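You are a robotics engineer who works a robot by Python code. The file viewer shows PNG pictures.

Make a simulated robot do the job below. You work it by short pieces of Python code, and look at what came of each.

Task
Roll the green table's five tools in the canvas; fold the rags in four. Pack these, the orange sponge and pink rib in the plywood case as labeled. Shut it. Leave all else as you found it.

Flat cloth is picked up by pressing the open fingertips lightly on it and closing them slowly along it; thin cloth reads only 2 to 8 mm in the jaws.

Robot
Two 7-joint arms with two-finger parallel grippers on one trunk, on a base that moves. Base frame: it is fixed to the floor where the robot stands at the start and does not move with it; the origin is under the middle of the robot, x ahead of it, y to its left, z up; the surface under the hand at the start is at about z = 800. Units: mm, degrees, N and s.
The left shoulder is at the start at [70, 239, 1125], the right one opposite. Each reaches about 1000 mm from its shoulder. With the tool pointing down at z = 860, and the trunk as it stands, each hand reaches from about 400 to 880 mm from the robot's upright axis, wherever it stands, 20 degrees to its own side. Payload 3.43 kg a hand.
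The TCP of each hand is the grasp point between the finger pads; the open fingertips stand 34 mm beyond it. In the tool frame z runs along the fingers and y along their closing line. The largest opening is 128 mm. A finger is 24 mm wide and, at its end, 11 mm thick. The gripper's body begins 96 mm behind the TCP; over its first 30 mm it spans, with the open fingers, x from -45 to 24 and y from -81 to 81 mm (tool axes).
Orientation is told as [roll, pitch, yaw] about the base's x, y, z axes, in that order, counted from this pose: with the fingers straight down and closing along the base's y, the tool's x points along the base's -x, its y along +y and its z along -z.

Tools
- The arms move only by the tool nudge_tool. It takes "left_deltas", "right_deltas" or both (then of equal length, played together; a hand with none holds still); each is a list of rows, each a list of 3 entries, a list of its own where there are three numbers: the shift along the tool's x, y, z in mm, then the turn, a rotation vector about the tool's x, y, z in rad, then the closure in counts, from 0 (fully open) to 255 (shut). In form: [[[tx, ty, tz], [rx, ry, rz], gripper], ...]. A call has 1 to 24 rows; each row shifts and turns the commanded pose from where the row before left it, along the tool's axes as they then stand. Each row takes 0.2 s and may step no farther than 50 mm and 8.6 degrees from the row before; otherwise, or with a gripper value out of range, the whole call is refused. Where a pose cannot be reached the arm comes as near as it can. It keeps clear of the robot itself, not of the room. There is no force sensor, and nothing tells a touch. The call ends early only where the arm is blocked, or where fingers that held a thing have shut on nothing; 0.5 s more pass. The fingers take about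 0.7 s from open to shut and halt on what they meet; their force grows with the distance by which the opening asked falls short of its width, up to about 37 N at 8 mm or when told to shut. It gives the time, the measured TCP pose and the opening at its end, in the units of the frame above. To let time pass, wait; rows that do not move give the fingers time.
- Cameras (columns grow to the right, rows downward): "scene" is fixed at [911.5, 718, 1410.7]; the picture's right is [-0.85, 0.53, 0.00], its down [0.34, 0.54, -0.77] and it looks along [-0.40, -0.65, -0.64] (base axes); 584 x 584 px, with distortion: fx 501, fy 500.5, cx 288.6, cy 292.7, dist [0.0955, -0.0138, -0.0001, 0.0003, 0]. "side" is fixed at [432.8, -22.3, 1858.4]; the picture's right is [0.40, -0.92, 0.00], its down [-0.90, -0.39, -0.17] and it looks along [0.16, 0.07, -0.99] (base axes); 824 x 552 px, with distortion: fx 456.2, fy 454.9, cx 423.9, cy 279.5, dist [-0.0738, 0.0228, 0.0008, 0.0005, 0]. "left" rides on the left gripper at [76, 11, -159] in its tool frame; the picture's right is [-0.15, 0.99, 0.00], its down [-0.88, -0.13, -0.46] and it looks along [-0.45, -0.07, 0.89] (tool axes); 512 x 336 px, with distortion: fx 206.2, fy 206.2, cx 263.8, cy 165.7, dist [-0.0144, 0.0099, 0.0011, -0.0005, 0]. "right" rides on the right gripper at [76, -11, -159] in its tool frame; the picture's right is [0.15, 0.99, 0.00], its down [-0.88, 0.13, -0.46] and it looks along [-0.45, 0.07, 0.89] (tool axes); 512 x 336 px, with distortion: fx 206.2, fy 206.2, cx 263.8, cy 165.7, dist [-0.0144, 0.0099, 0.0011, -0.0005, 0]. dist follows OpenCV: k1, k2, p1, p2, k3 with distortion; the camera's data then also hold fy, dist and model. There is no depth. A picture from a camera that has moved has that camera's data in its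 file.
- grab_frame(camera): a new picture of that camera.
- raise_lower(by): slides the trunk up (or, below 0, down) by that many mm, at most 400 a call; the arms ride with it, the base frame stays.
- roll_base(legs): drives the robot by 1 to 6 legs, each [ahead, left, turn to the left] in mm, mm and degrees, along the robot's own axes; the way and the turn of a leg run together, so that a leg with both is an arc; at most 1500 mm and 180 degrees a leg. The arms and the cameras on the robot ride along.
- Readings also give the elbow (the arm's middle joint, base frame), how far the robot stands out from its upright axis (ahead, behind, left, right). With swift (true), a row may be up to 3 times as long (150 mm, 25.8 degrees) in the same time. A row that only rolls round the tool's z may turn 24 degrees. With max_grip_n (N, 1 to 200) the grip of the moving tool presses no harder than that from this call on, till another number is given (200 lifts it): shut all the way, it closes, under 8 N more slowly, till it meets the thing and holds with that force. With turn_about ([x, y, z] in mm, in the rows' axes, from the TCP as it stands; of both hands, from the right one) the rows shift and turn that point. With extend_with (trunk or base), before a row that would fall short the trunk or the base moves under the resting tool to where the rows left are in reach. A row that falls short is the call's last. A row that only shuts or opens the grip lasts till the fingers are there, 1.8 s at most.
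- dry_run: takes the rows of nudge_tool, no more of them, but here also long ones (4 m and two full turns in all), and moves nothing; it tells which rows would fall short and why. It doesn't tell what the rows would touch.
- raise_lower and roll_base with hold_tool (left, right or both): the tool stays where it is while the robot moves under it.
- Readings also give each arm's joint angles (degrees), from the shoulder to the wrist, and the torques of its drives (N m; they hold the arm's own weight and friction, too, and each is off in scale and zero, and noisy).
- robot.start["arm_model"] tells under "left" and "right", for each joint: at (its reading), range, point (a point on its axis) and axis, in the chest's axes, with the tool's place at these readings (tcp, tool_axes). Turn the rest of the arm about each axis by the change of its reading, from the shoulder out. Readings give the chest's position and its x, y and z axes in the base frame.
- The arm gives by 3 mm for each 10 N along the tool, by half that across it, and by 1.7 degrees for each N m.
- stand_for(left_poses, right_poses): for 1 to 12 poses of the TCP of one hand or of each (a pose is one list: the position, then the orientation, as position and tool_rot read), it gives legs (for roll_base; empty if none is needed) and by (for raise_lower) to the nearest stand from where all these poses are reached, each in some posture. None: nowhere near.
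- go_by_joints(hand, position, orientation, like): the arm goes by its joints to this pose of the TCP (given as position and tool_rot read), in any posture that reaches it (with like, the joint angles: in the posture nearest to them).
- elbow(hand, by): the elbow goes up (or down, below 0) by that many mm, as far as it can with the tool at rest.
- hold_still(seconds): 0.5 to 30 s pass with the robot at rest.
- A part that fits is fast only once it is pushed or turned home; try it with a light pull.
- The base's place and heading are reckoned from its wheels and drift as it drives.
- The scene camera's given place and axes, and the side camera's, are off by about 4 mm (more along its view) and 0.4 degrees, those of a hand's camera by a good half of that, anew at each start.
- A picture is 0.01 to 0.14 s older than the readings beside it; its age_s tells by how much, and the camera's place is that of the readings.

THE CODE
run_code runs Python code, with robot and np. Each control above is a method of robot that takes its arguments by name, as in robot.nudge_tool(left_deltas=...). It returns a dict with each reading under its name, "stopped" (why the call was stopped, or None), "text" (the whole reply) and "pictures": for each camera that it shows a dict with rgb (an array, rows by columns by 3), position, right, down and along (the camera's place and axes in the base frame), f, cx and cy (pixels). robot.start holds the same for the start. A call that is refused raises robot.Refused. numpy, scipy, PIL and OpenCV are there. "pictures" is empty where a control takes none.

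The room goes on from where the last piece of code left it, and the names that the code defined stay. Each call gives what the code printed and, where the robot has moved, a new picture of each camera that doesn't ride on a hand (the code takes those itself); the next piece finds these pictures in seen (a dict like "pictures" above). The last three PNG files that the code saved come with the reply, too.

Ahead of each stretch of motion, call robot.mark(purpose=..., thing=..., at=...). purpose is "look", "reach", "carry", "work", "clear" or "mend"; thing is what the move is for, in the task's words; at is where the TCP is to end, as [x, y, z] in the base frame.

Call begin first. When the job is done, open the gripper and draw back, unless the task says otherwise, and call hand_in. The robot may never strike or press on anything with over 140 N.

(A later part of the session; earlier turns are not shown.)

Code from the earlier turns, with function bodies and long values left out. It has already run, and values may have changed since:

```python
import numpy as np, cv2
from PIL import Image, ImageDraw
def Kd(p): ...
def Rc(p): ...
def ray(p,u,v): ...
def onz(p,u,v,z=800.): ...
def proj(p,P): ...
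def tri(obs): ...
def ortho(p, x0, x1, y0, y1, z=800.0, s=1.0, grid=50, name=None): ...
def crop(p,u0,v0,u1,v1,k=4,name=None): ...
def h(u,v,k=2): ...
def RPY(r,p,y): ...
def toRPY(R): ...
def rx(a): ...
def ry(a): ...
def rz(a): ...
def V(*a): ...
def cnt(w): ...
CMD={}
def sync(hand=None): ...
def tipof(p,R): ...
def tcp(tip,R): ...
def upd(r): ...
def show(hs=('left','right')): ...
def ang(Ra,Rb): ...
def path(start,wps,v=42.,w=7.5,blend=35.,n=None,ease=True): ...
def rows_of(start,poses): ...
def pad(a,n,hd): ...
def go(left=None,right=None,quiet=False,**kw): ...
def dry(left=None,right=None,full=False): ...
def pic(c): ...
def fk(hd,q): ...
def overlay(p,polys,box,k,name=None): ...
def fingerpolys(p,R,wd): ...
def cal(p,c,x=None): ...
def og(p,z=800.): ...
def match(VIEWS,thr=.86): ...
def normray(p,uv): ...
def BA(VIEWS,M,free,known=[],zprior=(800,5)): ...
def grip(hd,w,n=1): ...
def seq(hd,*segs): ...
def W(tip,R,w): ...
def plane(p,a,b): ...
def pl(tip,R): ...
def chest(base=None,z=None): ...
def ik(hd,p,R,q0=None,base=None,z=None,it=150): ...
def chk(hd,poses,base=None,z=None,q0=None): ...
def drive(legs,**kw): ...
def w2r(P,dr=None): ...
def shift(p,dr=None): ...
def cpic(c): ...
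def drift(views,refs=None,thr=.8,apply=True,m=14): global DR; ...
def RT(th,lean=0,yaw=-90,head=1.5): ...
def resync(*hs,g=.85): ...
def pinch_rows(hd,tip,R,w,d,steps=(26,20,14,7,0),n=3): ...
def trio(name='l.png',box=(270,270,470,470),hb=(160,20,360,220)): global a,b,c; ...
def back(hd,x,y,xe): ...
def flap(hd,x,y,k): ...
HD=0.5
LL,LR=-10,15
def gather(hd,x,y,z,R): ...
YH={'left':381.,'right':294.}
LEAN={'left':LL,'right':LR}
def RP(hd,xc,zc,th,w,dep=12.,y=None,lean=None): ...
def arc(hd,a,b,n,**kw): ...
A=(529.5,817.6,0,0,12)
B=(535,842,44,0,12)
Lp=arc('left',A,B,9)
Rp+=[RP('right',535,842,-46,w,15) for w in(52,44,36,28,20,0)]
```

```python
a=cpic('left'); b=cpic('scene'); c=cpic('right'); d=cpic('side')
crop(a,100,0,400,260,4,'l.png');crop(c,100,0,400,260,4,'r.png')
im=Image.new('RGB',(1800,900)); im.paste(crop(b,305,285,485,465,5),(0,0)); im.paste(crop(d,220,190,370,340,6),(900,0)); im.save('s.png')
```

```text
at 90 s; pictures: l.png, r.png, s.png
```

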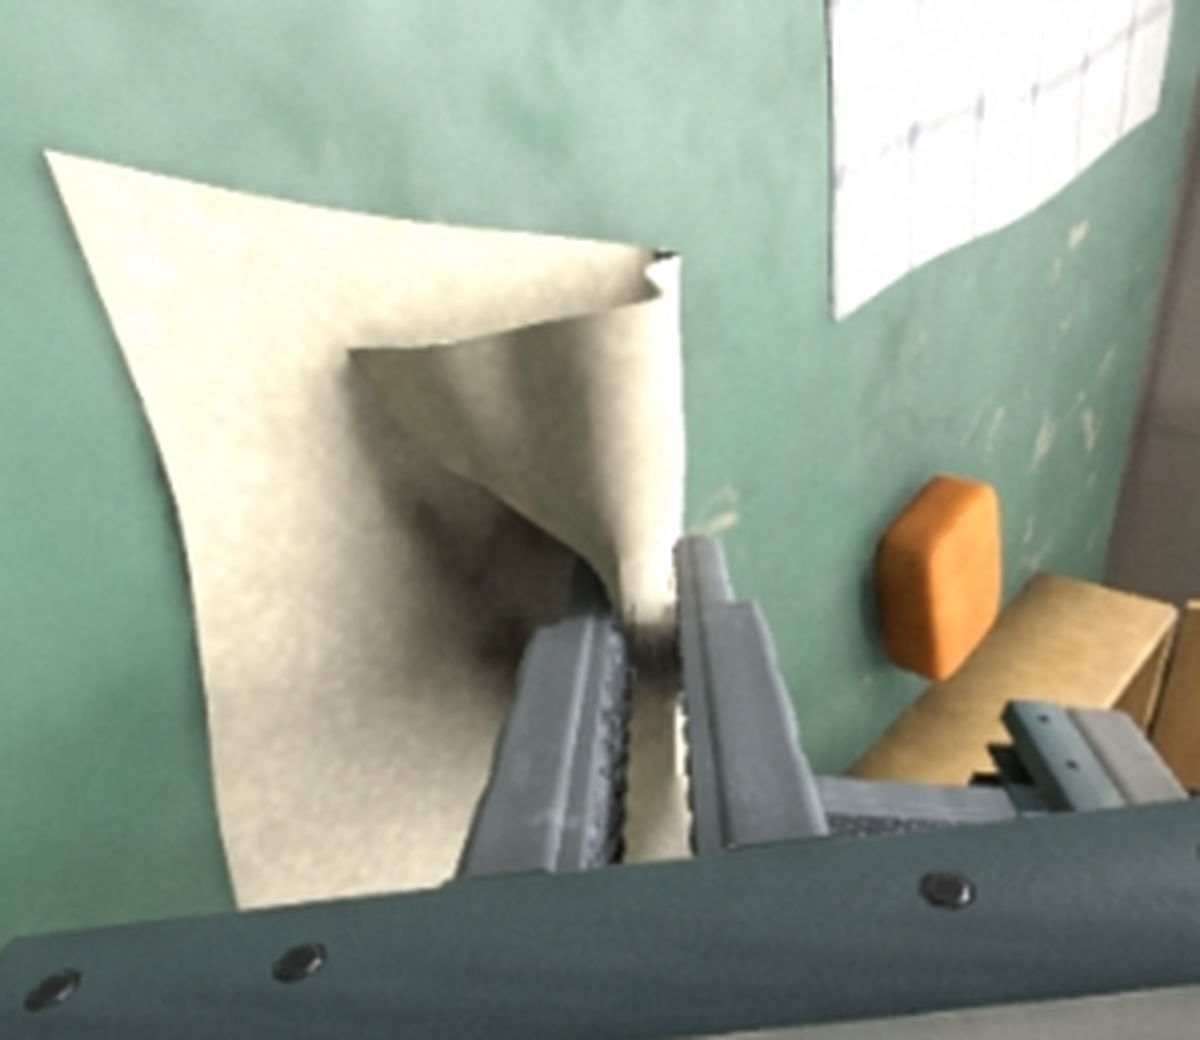

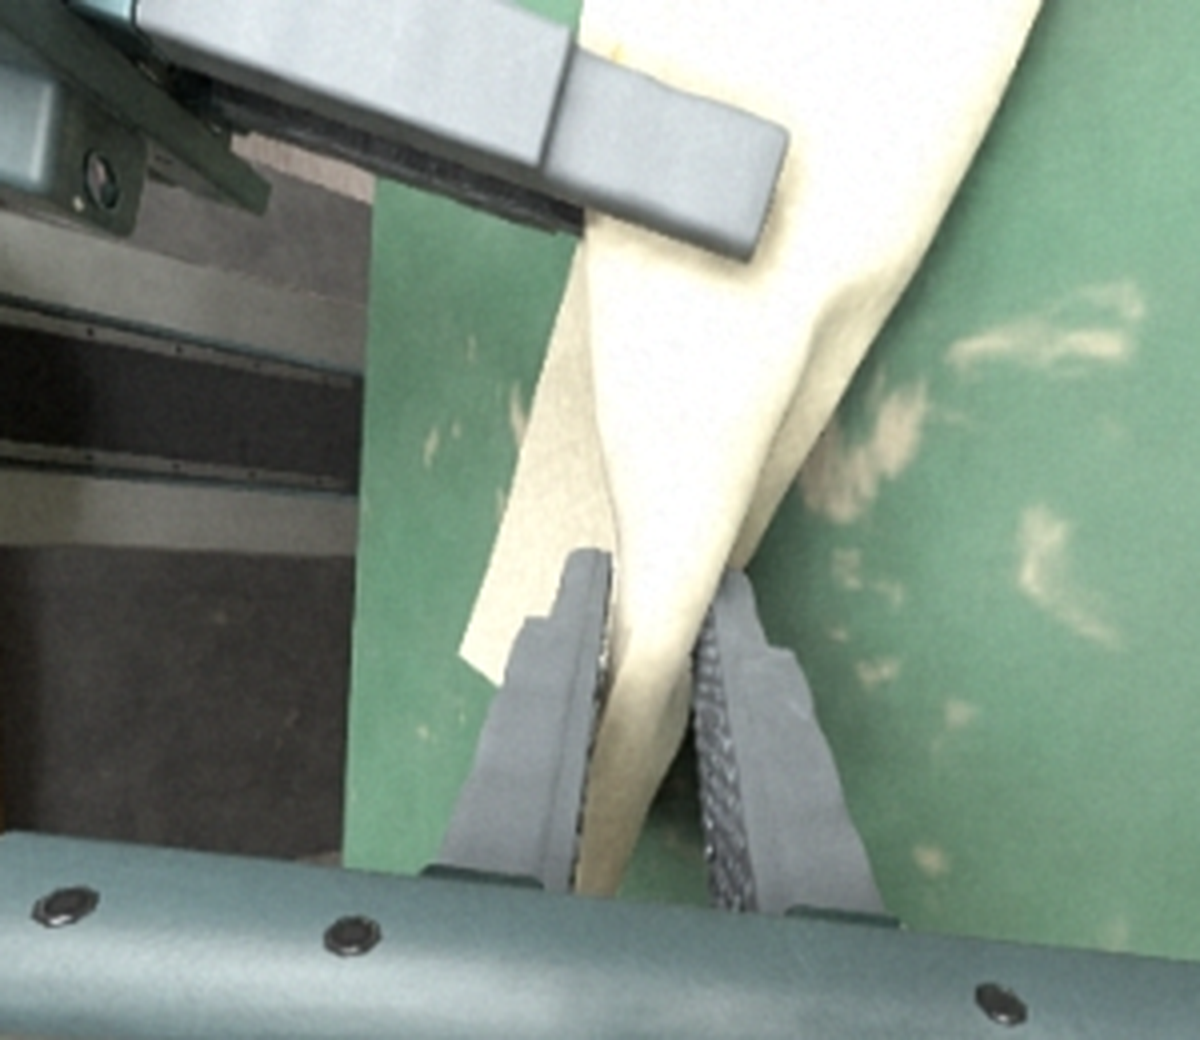

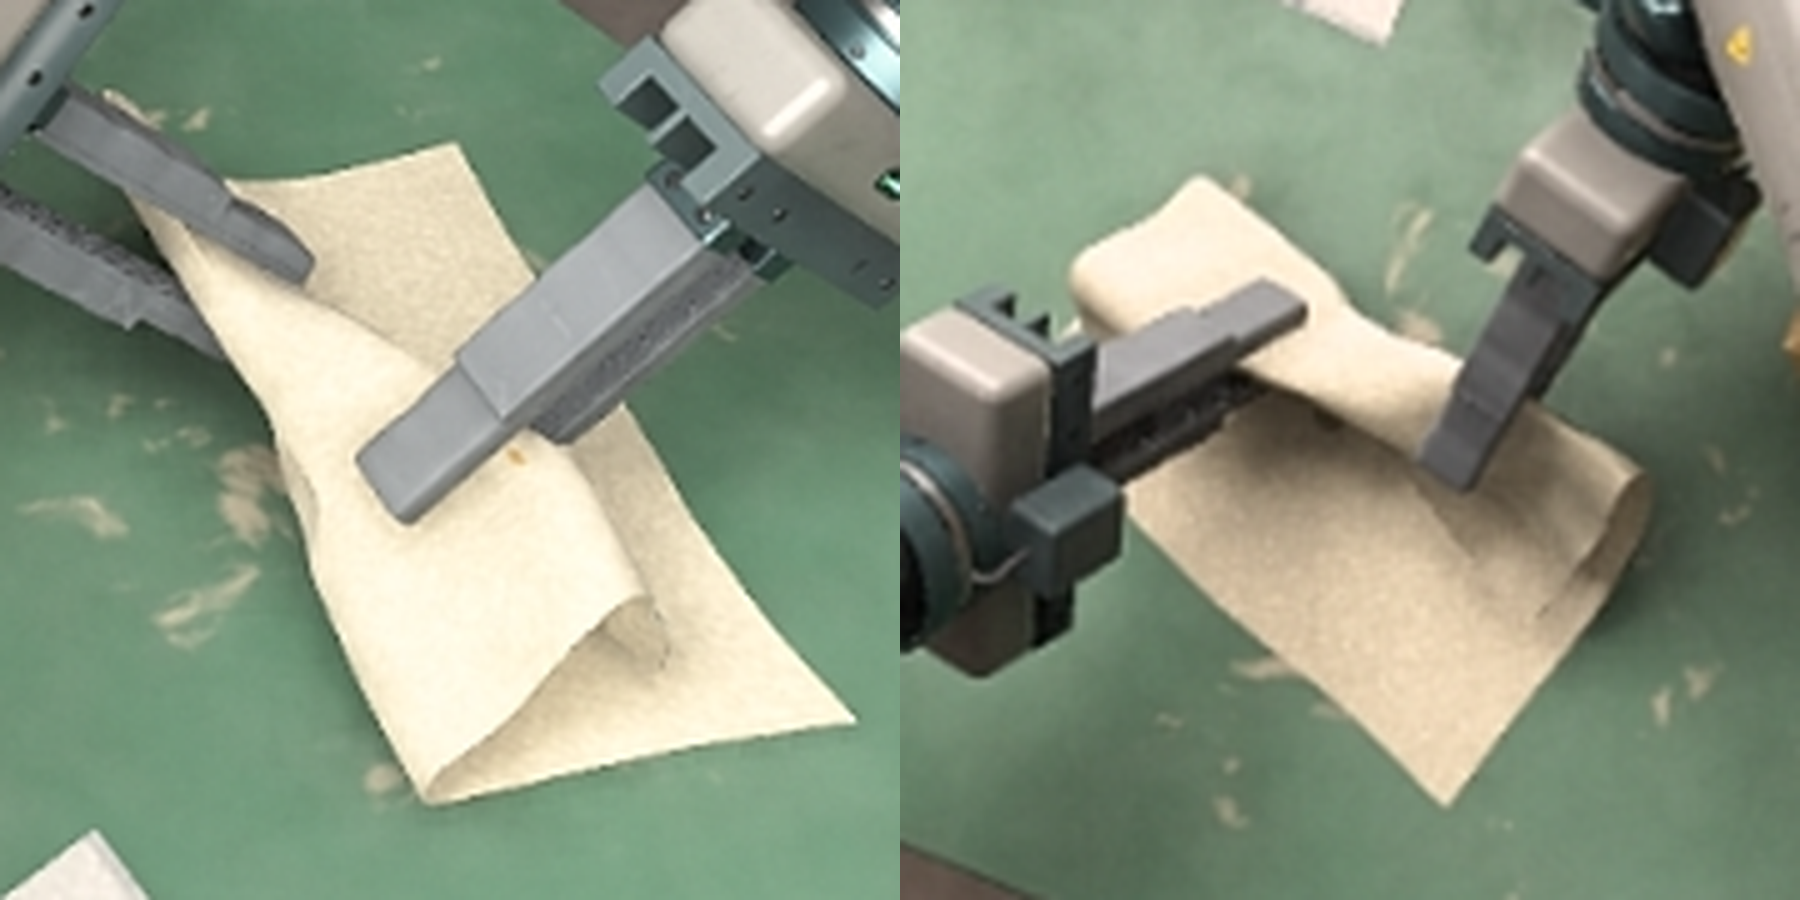

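```python
sync(); CMD['right'][2]=21.; CMD['left'][2]=0.
print('tail corners',onz(b,396,313.7,801).round(0),onz(b,476,429,801).round(0),'belly',onz(b,390.5,445,803).round(0))
robot.mark(purpose='mend',thing='canvas',at=[590,387,860])
Rp=seq('right',('g',50,2),('p',[W([560,286,868],RT(-35,LR,head=HD),60),W([572,280,878],RT(0,LR,head=HD),72)],dict(n=9)))
Lp=pad([],5,'left')+arc('left',(563.5,811.5,44,0,-30),(566,807,-22,0,-30),11)
dry(left=Lp,right=Rp); go(left=Lp,right=Rp)
trio(hb=(120,0,400,280),box=(290,285,490,485))
```

```text
tail corners [401. 249. 801.] [467. 491. 801.] belly [587. 450. 803.]
every row is in reach
t 94.6 stopped None base [-39.4, 331.7, 0.1] chest z 1125.1
  left tcp [589.3 387.2 864.7] rot [-22.2, -9.2, -85.7] tip [576.9 381.2 833.6] open 9.7 err [-0.   0.1 -1.2] q [90.9, 18.9, -98.6, 72.5, 116.6, -87.2, -36.4] elb [445.1, 677.0, 1127.0]
  right tcp [571.9 270.6 910.9] rot [0.1, 15.0, -89.4] tip [571.9 279.4 878.1] open 70.0 err [-0.2 -0.6  0.1] q [95.2, 29.7, -94.9, 99.1, -80.6, 72.9, -22.4] elb [417.0, -93.0, 1158.0]
at 95 s; pictures: scene, side, l.png
```

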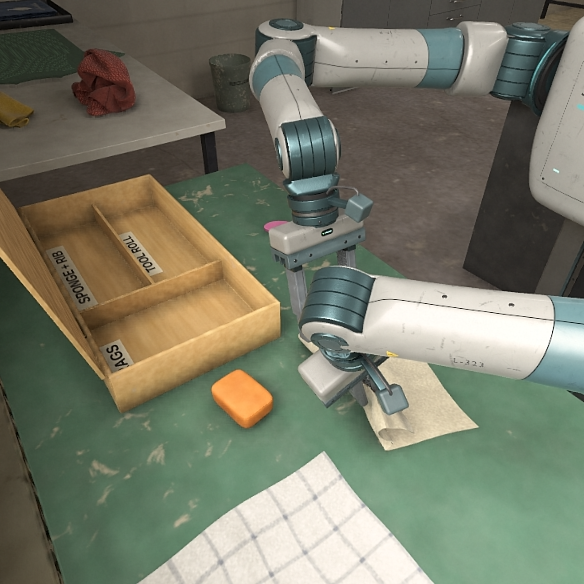

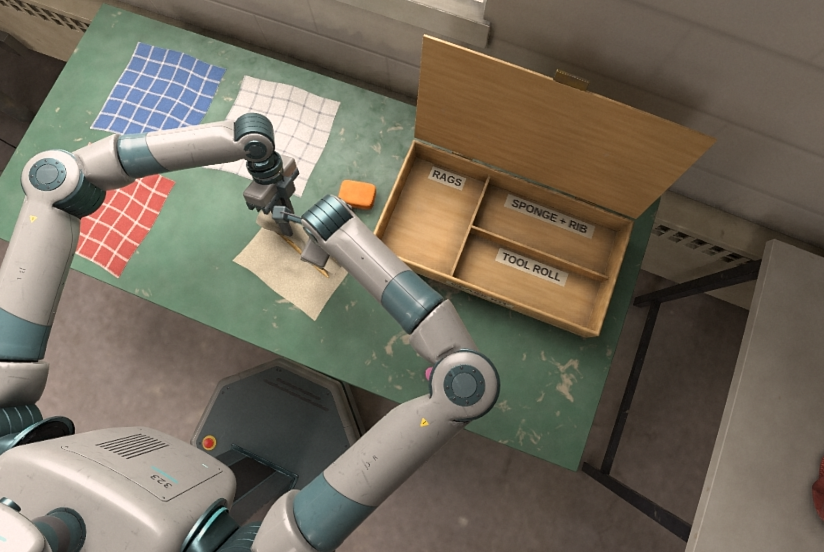

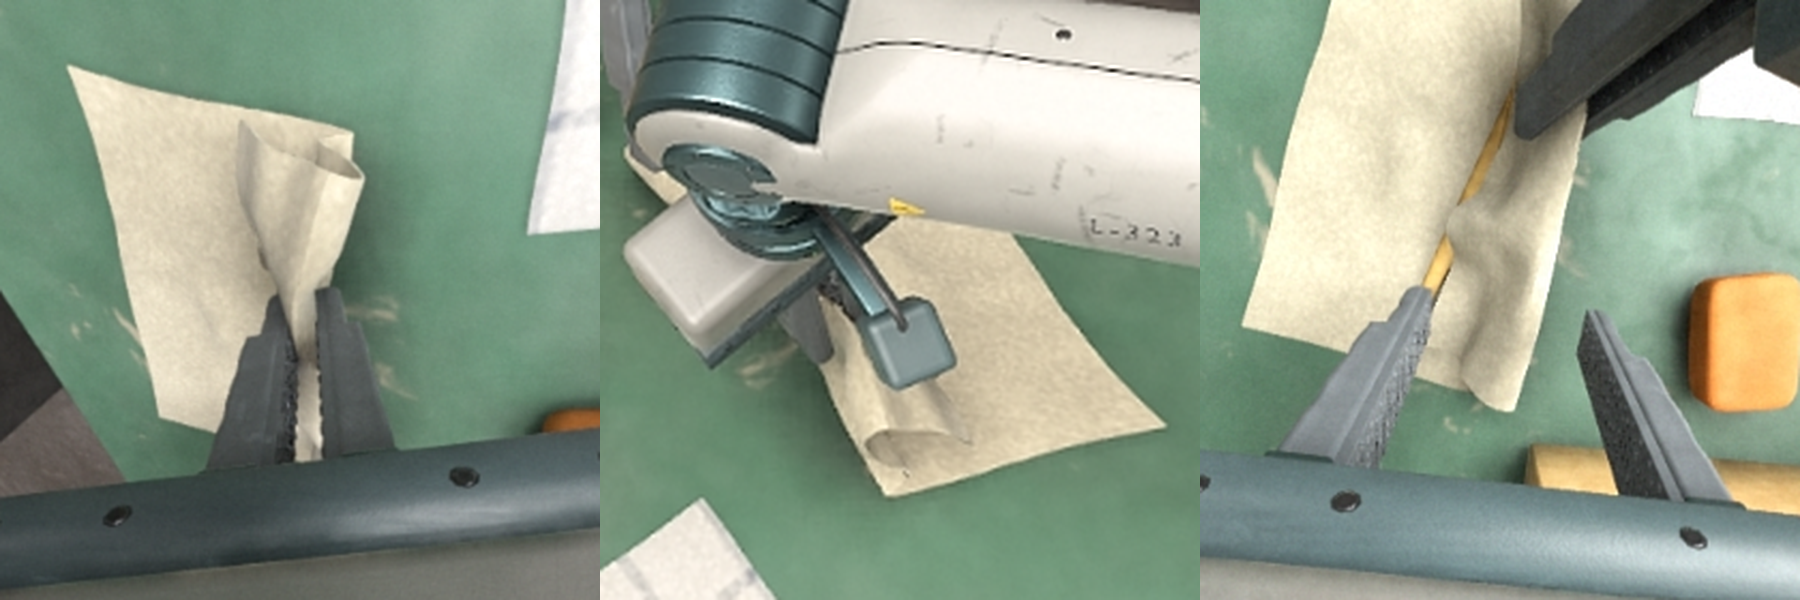

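```python
d=cpic('side')
crop(c,140,0,320,210,6,'r.png');ortho(c,400,640,190,500,z=806,s=3.5,grid=20,name='o.png');ortho(d,380,660,190,520,z=806,s=3.5,grid=20,name='o2.png');
```

```text
at 95 s; pictures: r.png, o.png, o2.png
```

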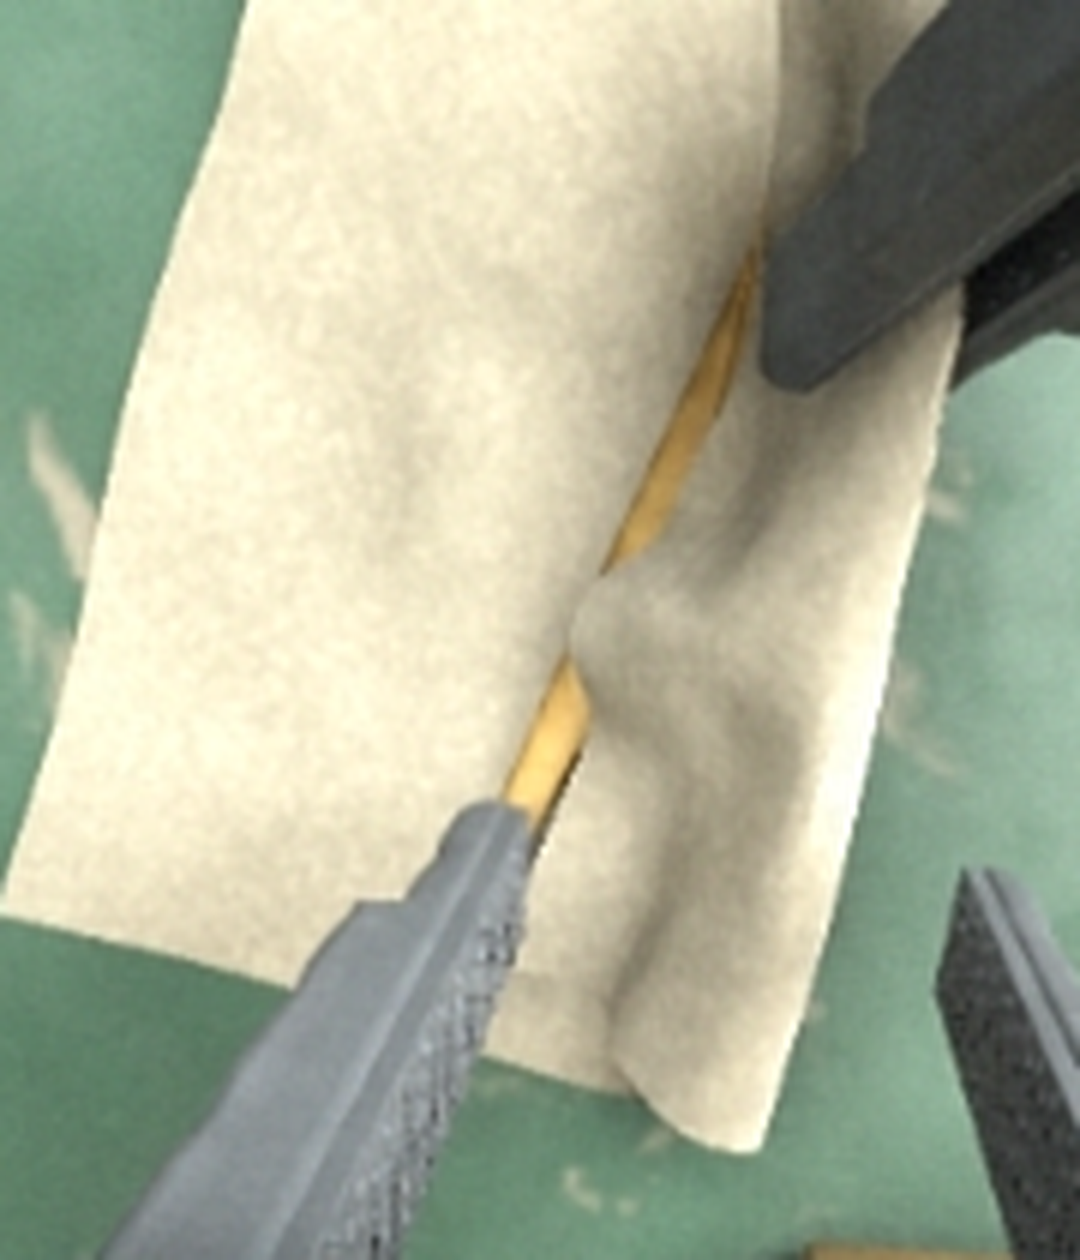

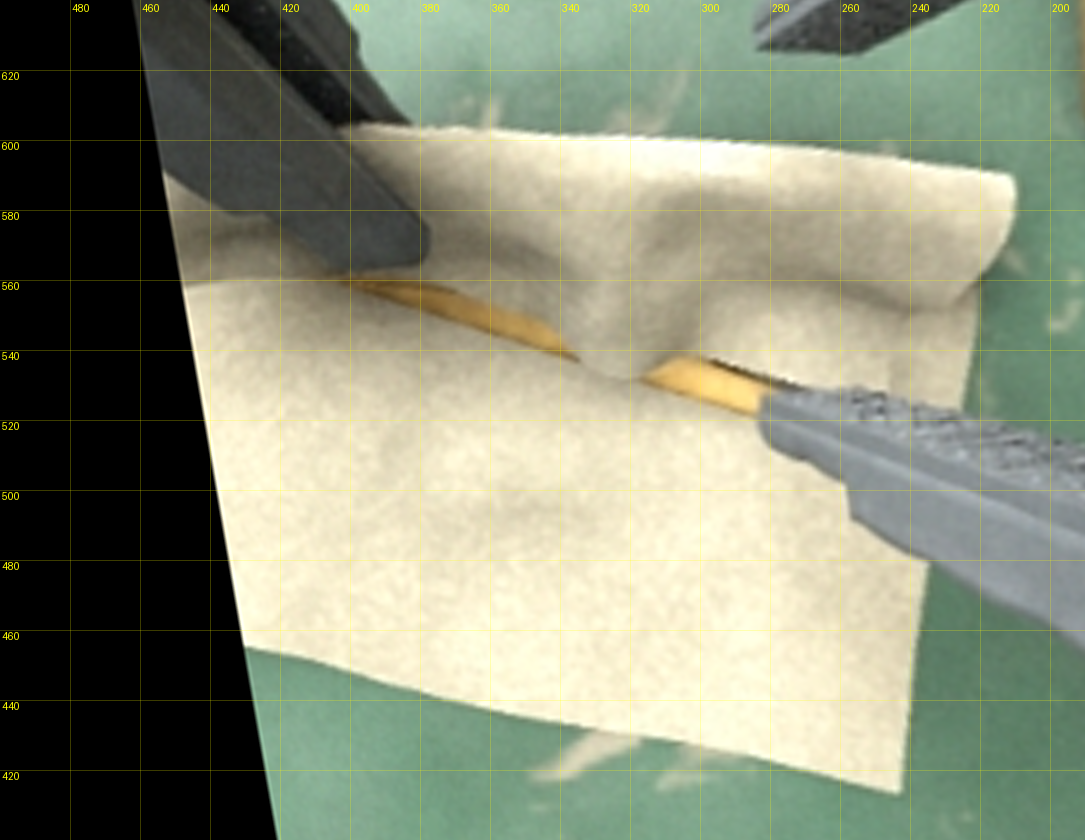

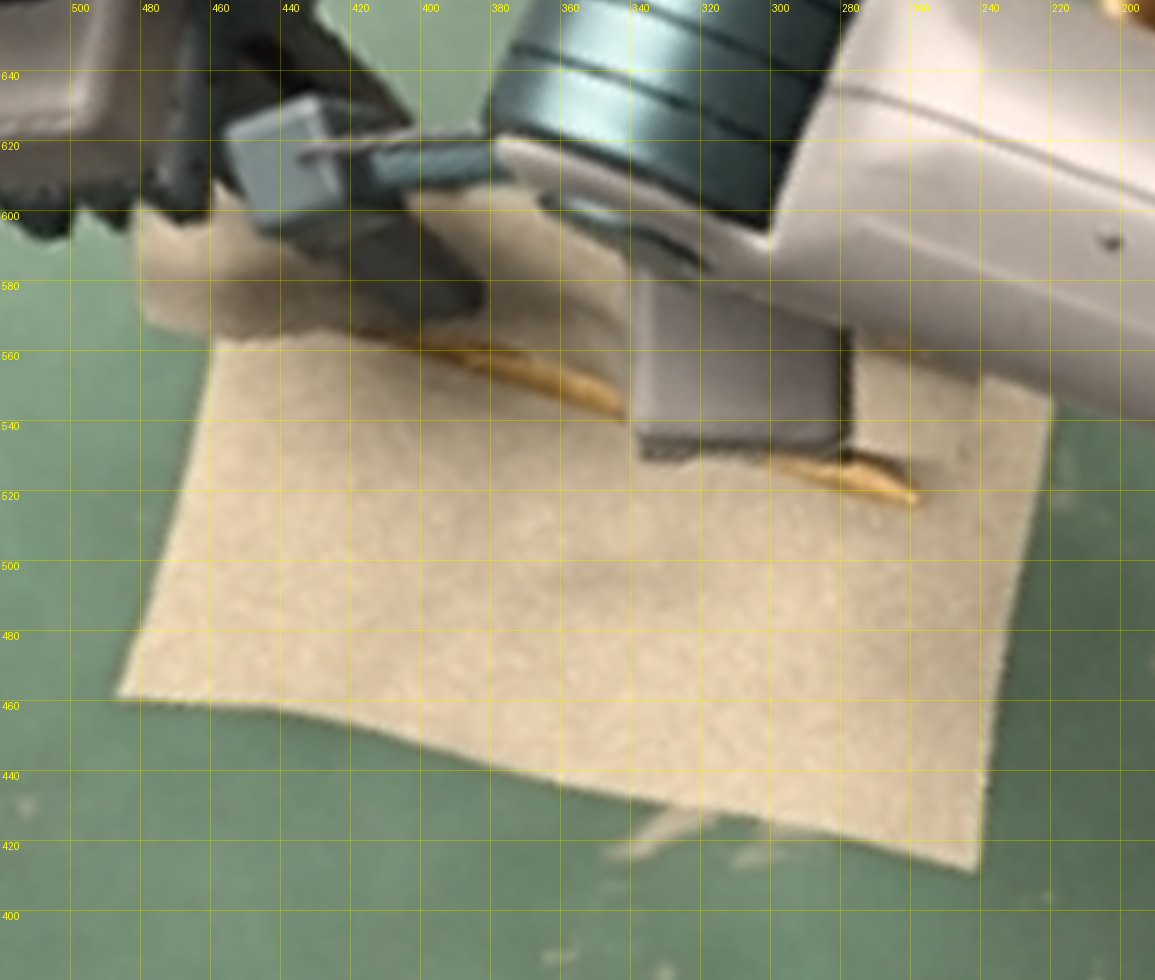

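```python
resync()
robot.mark(purpose='mend',thing='canvas',at=[463,357,835])
Rt=RPY(0,0,-12)
Rp=seq('right',('p',[W([490,310,862],RPY(0,5,-50),90),W([463,357,840],Rt,96),W([463,357,800.4],Rt,96)],dict(v=36,blend=20)))
Lp=pad([],len(Rp)-3,'left')+seq('left',('g',22,1),('g',34,3))
dry(left=Lp,right=Rp); go(left=Lp,right=Rp)
trio(hb=(120,0,400,280),box=(290,285,490,485))
```

```text
every row is in reach
t 98.5 stopped None base [-39.4, 331.7, 0.1] chest z 1124.5
  left tcp [589.8 387.2 865.7] rot [-22.3, -9.3, -85.7] tip [577.3 381.2 834.7] open 34.0 err [0.5 0.  0.8] q [91.0, 18.7, -98.5, 72.2, 116.7, -87.5, -36.5] elb [445.0, 676.0, 1127.0]
  right tcp [462.8 357.6 836. ] rot [0.0, 0.0, -12.1] tip [462.8 357.6 802. ] open 95.0 err [-0.2  0.6  1.6] q [92.0, 13.2, -100.3, 108.1, -91.5, 80.0, -72.9] elb [454.0, 24.0, 1134.0]
at 98 s; pictures: scene, side, l.png
```

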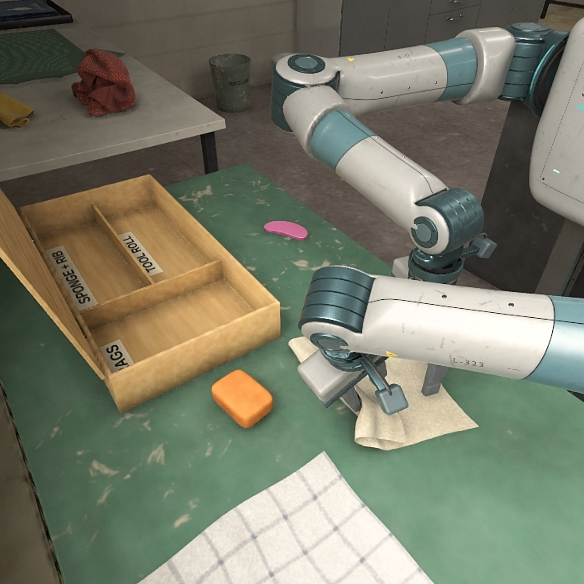

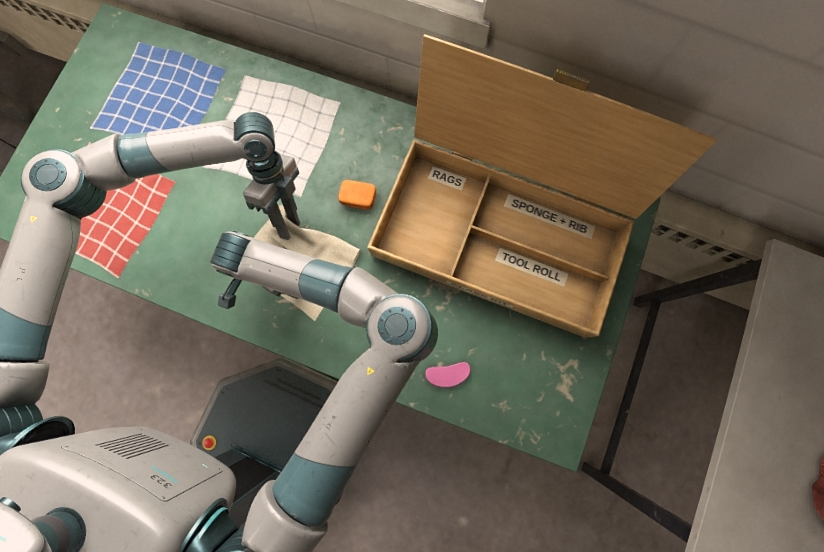

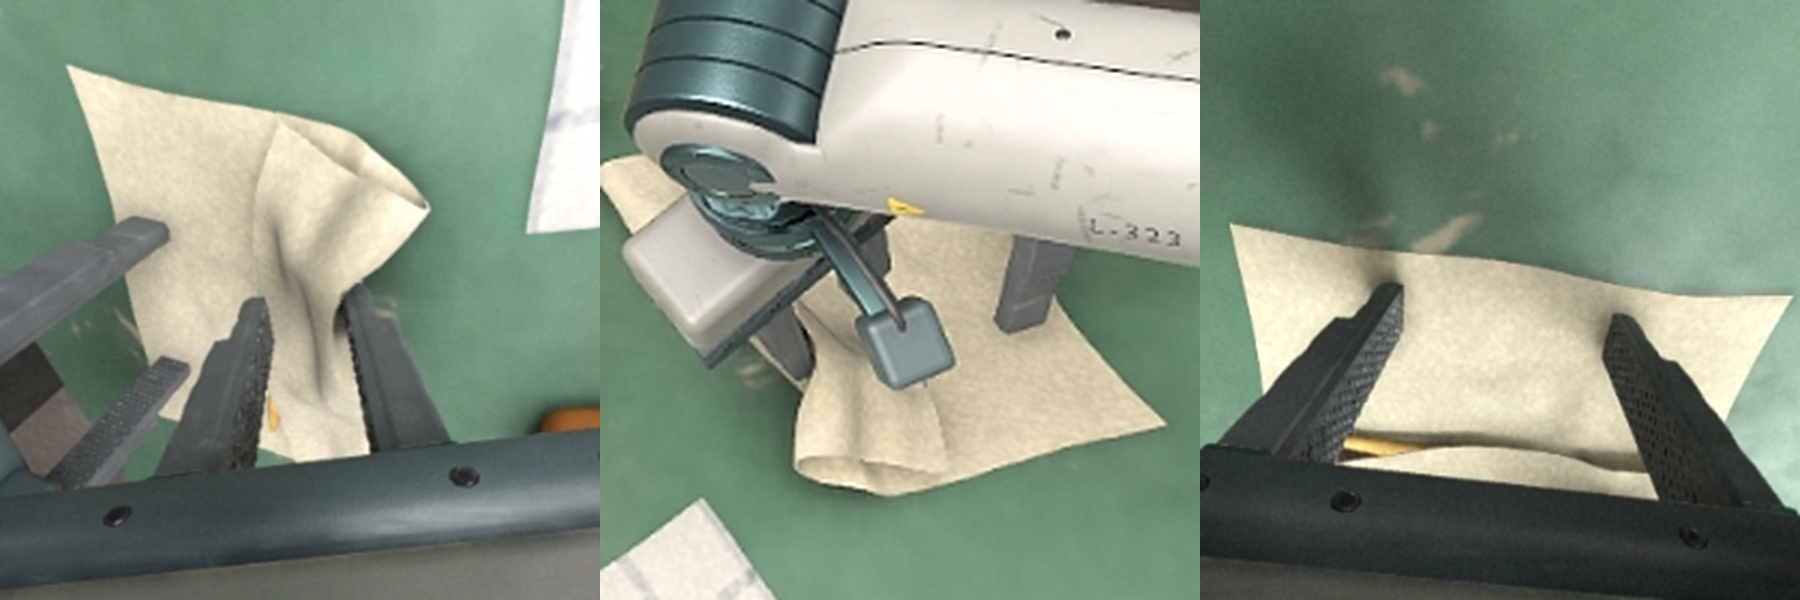

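```python
resync('left')
robot.mark(purpose='mend',thing='canvas',at=[385,343,835])
Lp=seq('left',('p',[W([592,388,872],RT(-18,-12,head=HD),40),W([530,480,862],RT(0,-35,head=HD),40)],dict(n=14)))
Rp=pad([],3,'right')+seq('right',('p',[W([385,343,800.4],RPY(0,0,2),96)],dict(n=11)))
dry(left=Lp,right=Rp); go(left=Lp,right=Rp)
d=cpic('side');a=cpic('left'); b=cpic('scene'); c=cpic('right')
crop(a,130,40,370,240,5,'l.png');crop(b,310,290,530,470,5,'s.png');ortho(d,320,620,190,520,z=806,s=3,grid=20,name='o2.png');
```

```text
every row is in reach
t 101.7 stopped None base [-39.4, 331.7, 0.1] chest z 1126.0
  left tcp [529.2 499.8 890.3] rot [-0.1, -35.3, -89.4] tip [529.3 480.2 862.6] open 40.1 err [-0.6  0.3  0.4] q [85.1, 53.6, -89.7, 109.5, 107.7, -58.9, -40.2] elb [308.0, 895.0, 1103.0]
  right tcp [384.6 344.2 836. ] rot [0.0, 0.1, 1.9] tip [384.5 344.2 802. ] open 95.0 err [-0.4  1.2  1.6] q [92.4, 13.9, -101.6, 121.9, -94.0, 79.5, -73.6] elb [453.0, 19.0, 1138.0]
at 102 s; pictures: scene, side, l.png, s.png, o2.png
```

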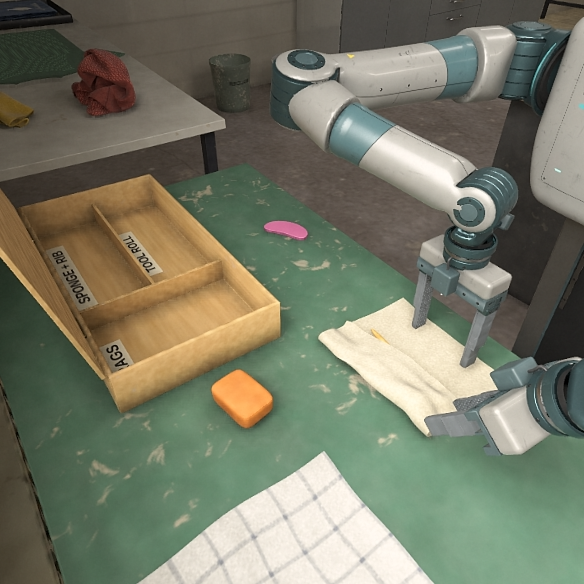

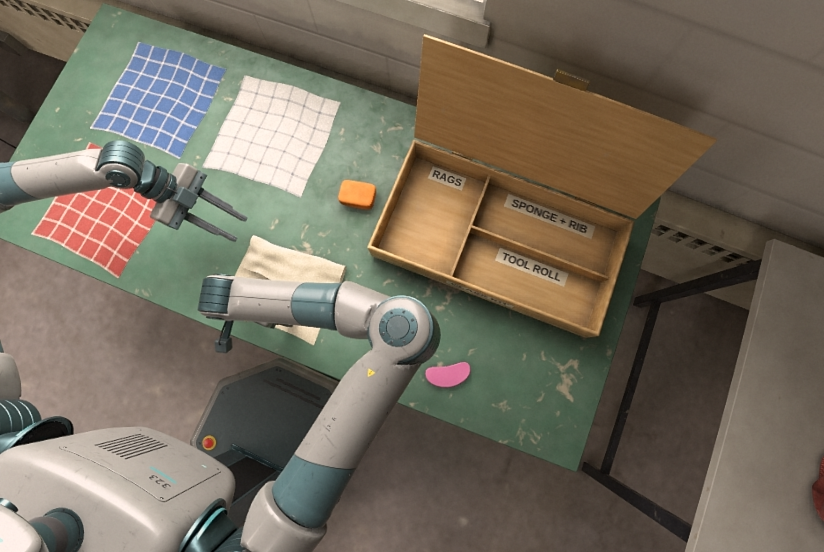

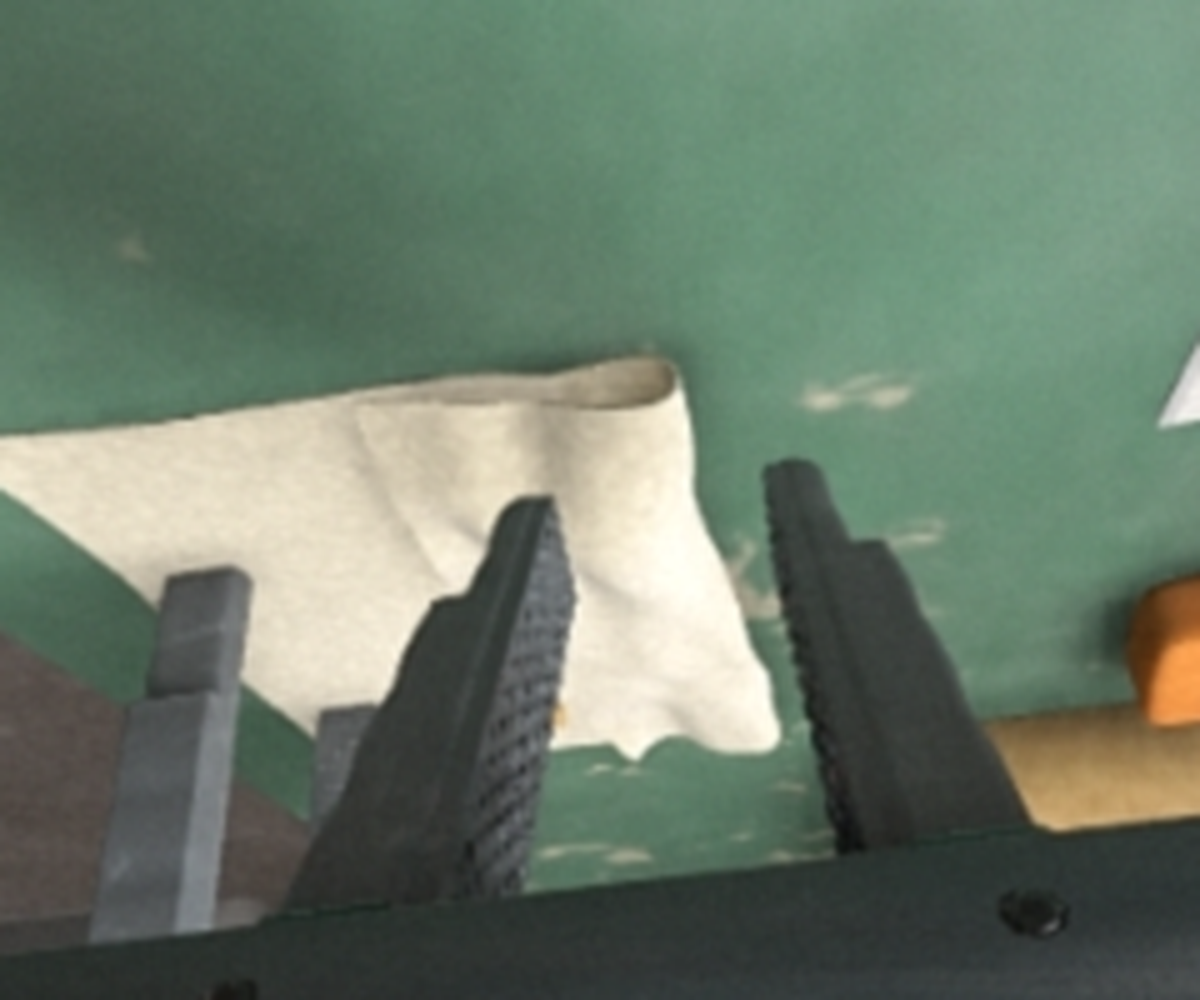

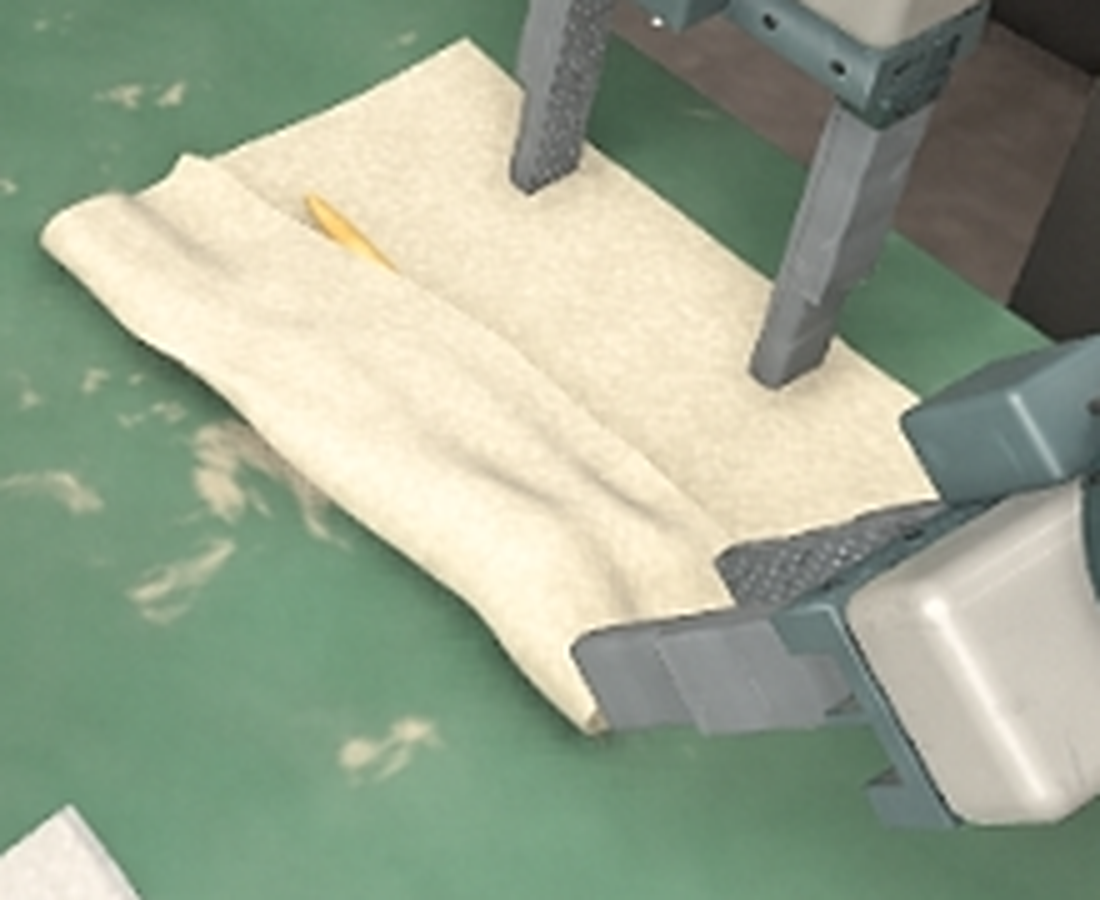

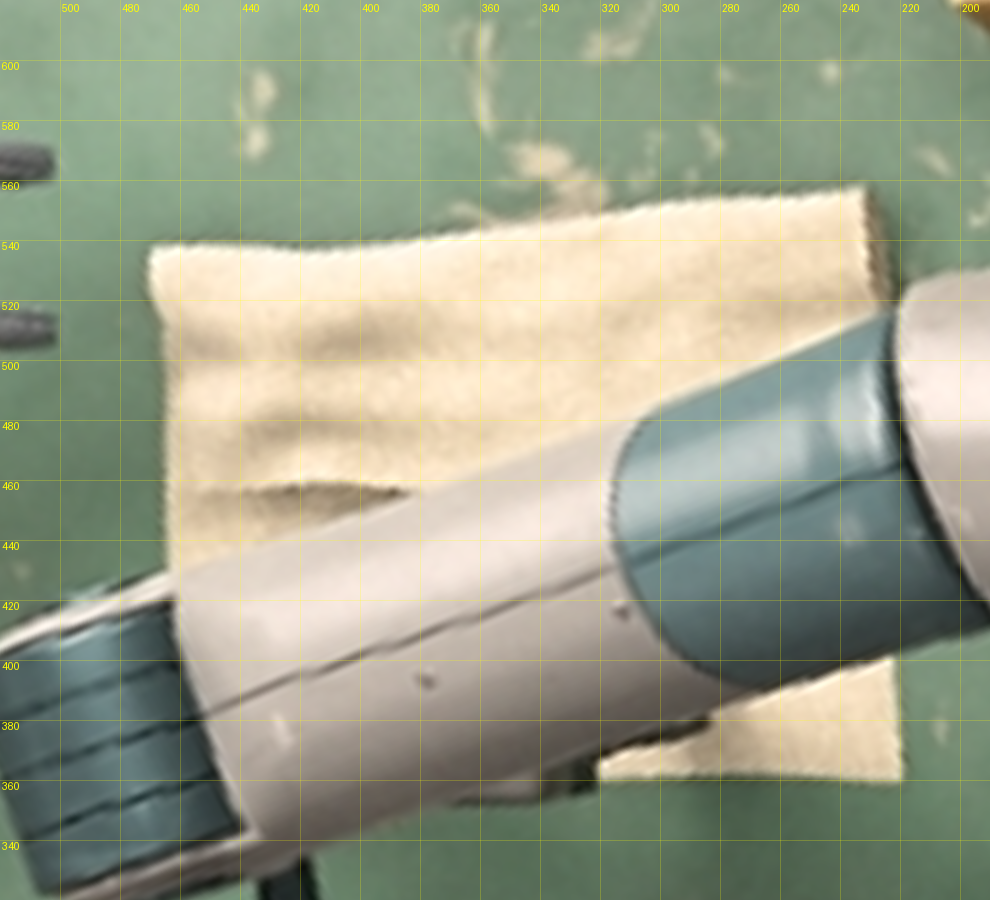

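```python
resync('left')
print('tool end',onz(b,371.5,329,807).round(0),'flap edge',[onz(b,u,v,811).round(0) for u,v in((390,344),(410,356),(430,374))])
robot.mark(purpose='reach',thing='canvas',at=[500,345,837])
Rpin=rz(2)@ry(-22)@RPY(0,0,0)
Rp=seq('right',('p',[W([385+1,343,800.4+4.5],Rpin,96)],dict(n=7)))
RG=RT(0,0,head=2)
Lp=seq('left',('p',[W([503,350,868],RG,106),W([500,345,838],RG,106)],dict(n=11)))
dry(left=Lp,right=Rp); go(left=Lp,right=Rp)
d=cpic('side');a=cpic('left'); b=cpic('scene'); c=cpic('right')
crop(a,110,20,410,260,4,'l.png');crop(c,110,40,410,260,4,'r.png');ortho(a,400,600,220,500,z=806,s=4,grid=20,name='o2.png');
```

```text
tool end [467. 261. 807.] flap edge [array([467., 308., 811.]), array([457., 345., 811.]), array([457., 389., 811.])]
every row is in reach
t 104.4 stopped None base [-39.4, 331.7, 0.1] chest z 1124.6
  left tcp [499.6 344.3 871.8] rot [0.1, 0.1, -88.0] tip [499.7 344.4 837.8] open 106.0 err [-0.4 -0.7 -0.2] q [98.4, 17.9, -103.0, 106.0, 94.6, -77.9, -1.3] elb [443.0, 671.0, 1179.0]
  right tcp [372.8 343.  837.8] rot [-0.1, -21.9, 1.9] tip [385.5 343.4 806.3] open 95.0 err [-0.5  0.4  1.4] q [94.5, 7.4, -107.1, 135.5, -116.3, 89.0, -50.8] elb [458.0, 67.0, 1149.0]
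at 104 s; pictures: scene, side, l.png, r.png, o2.png
```

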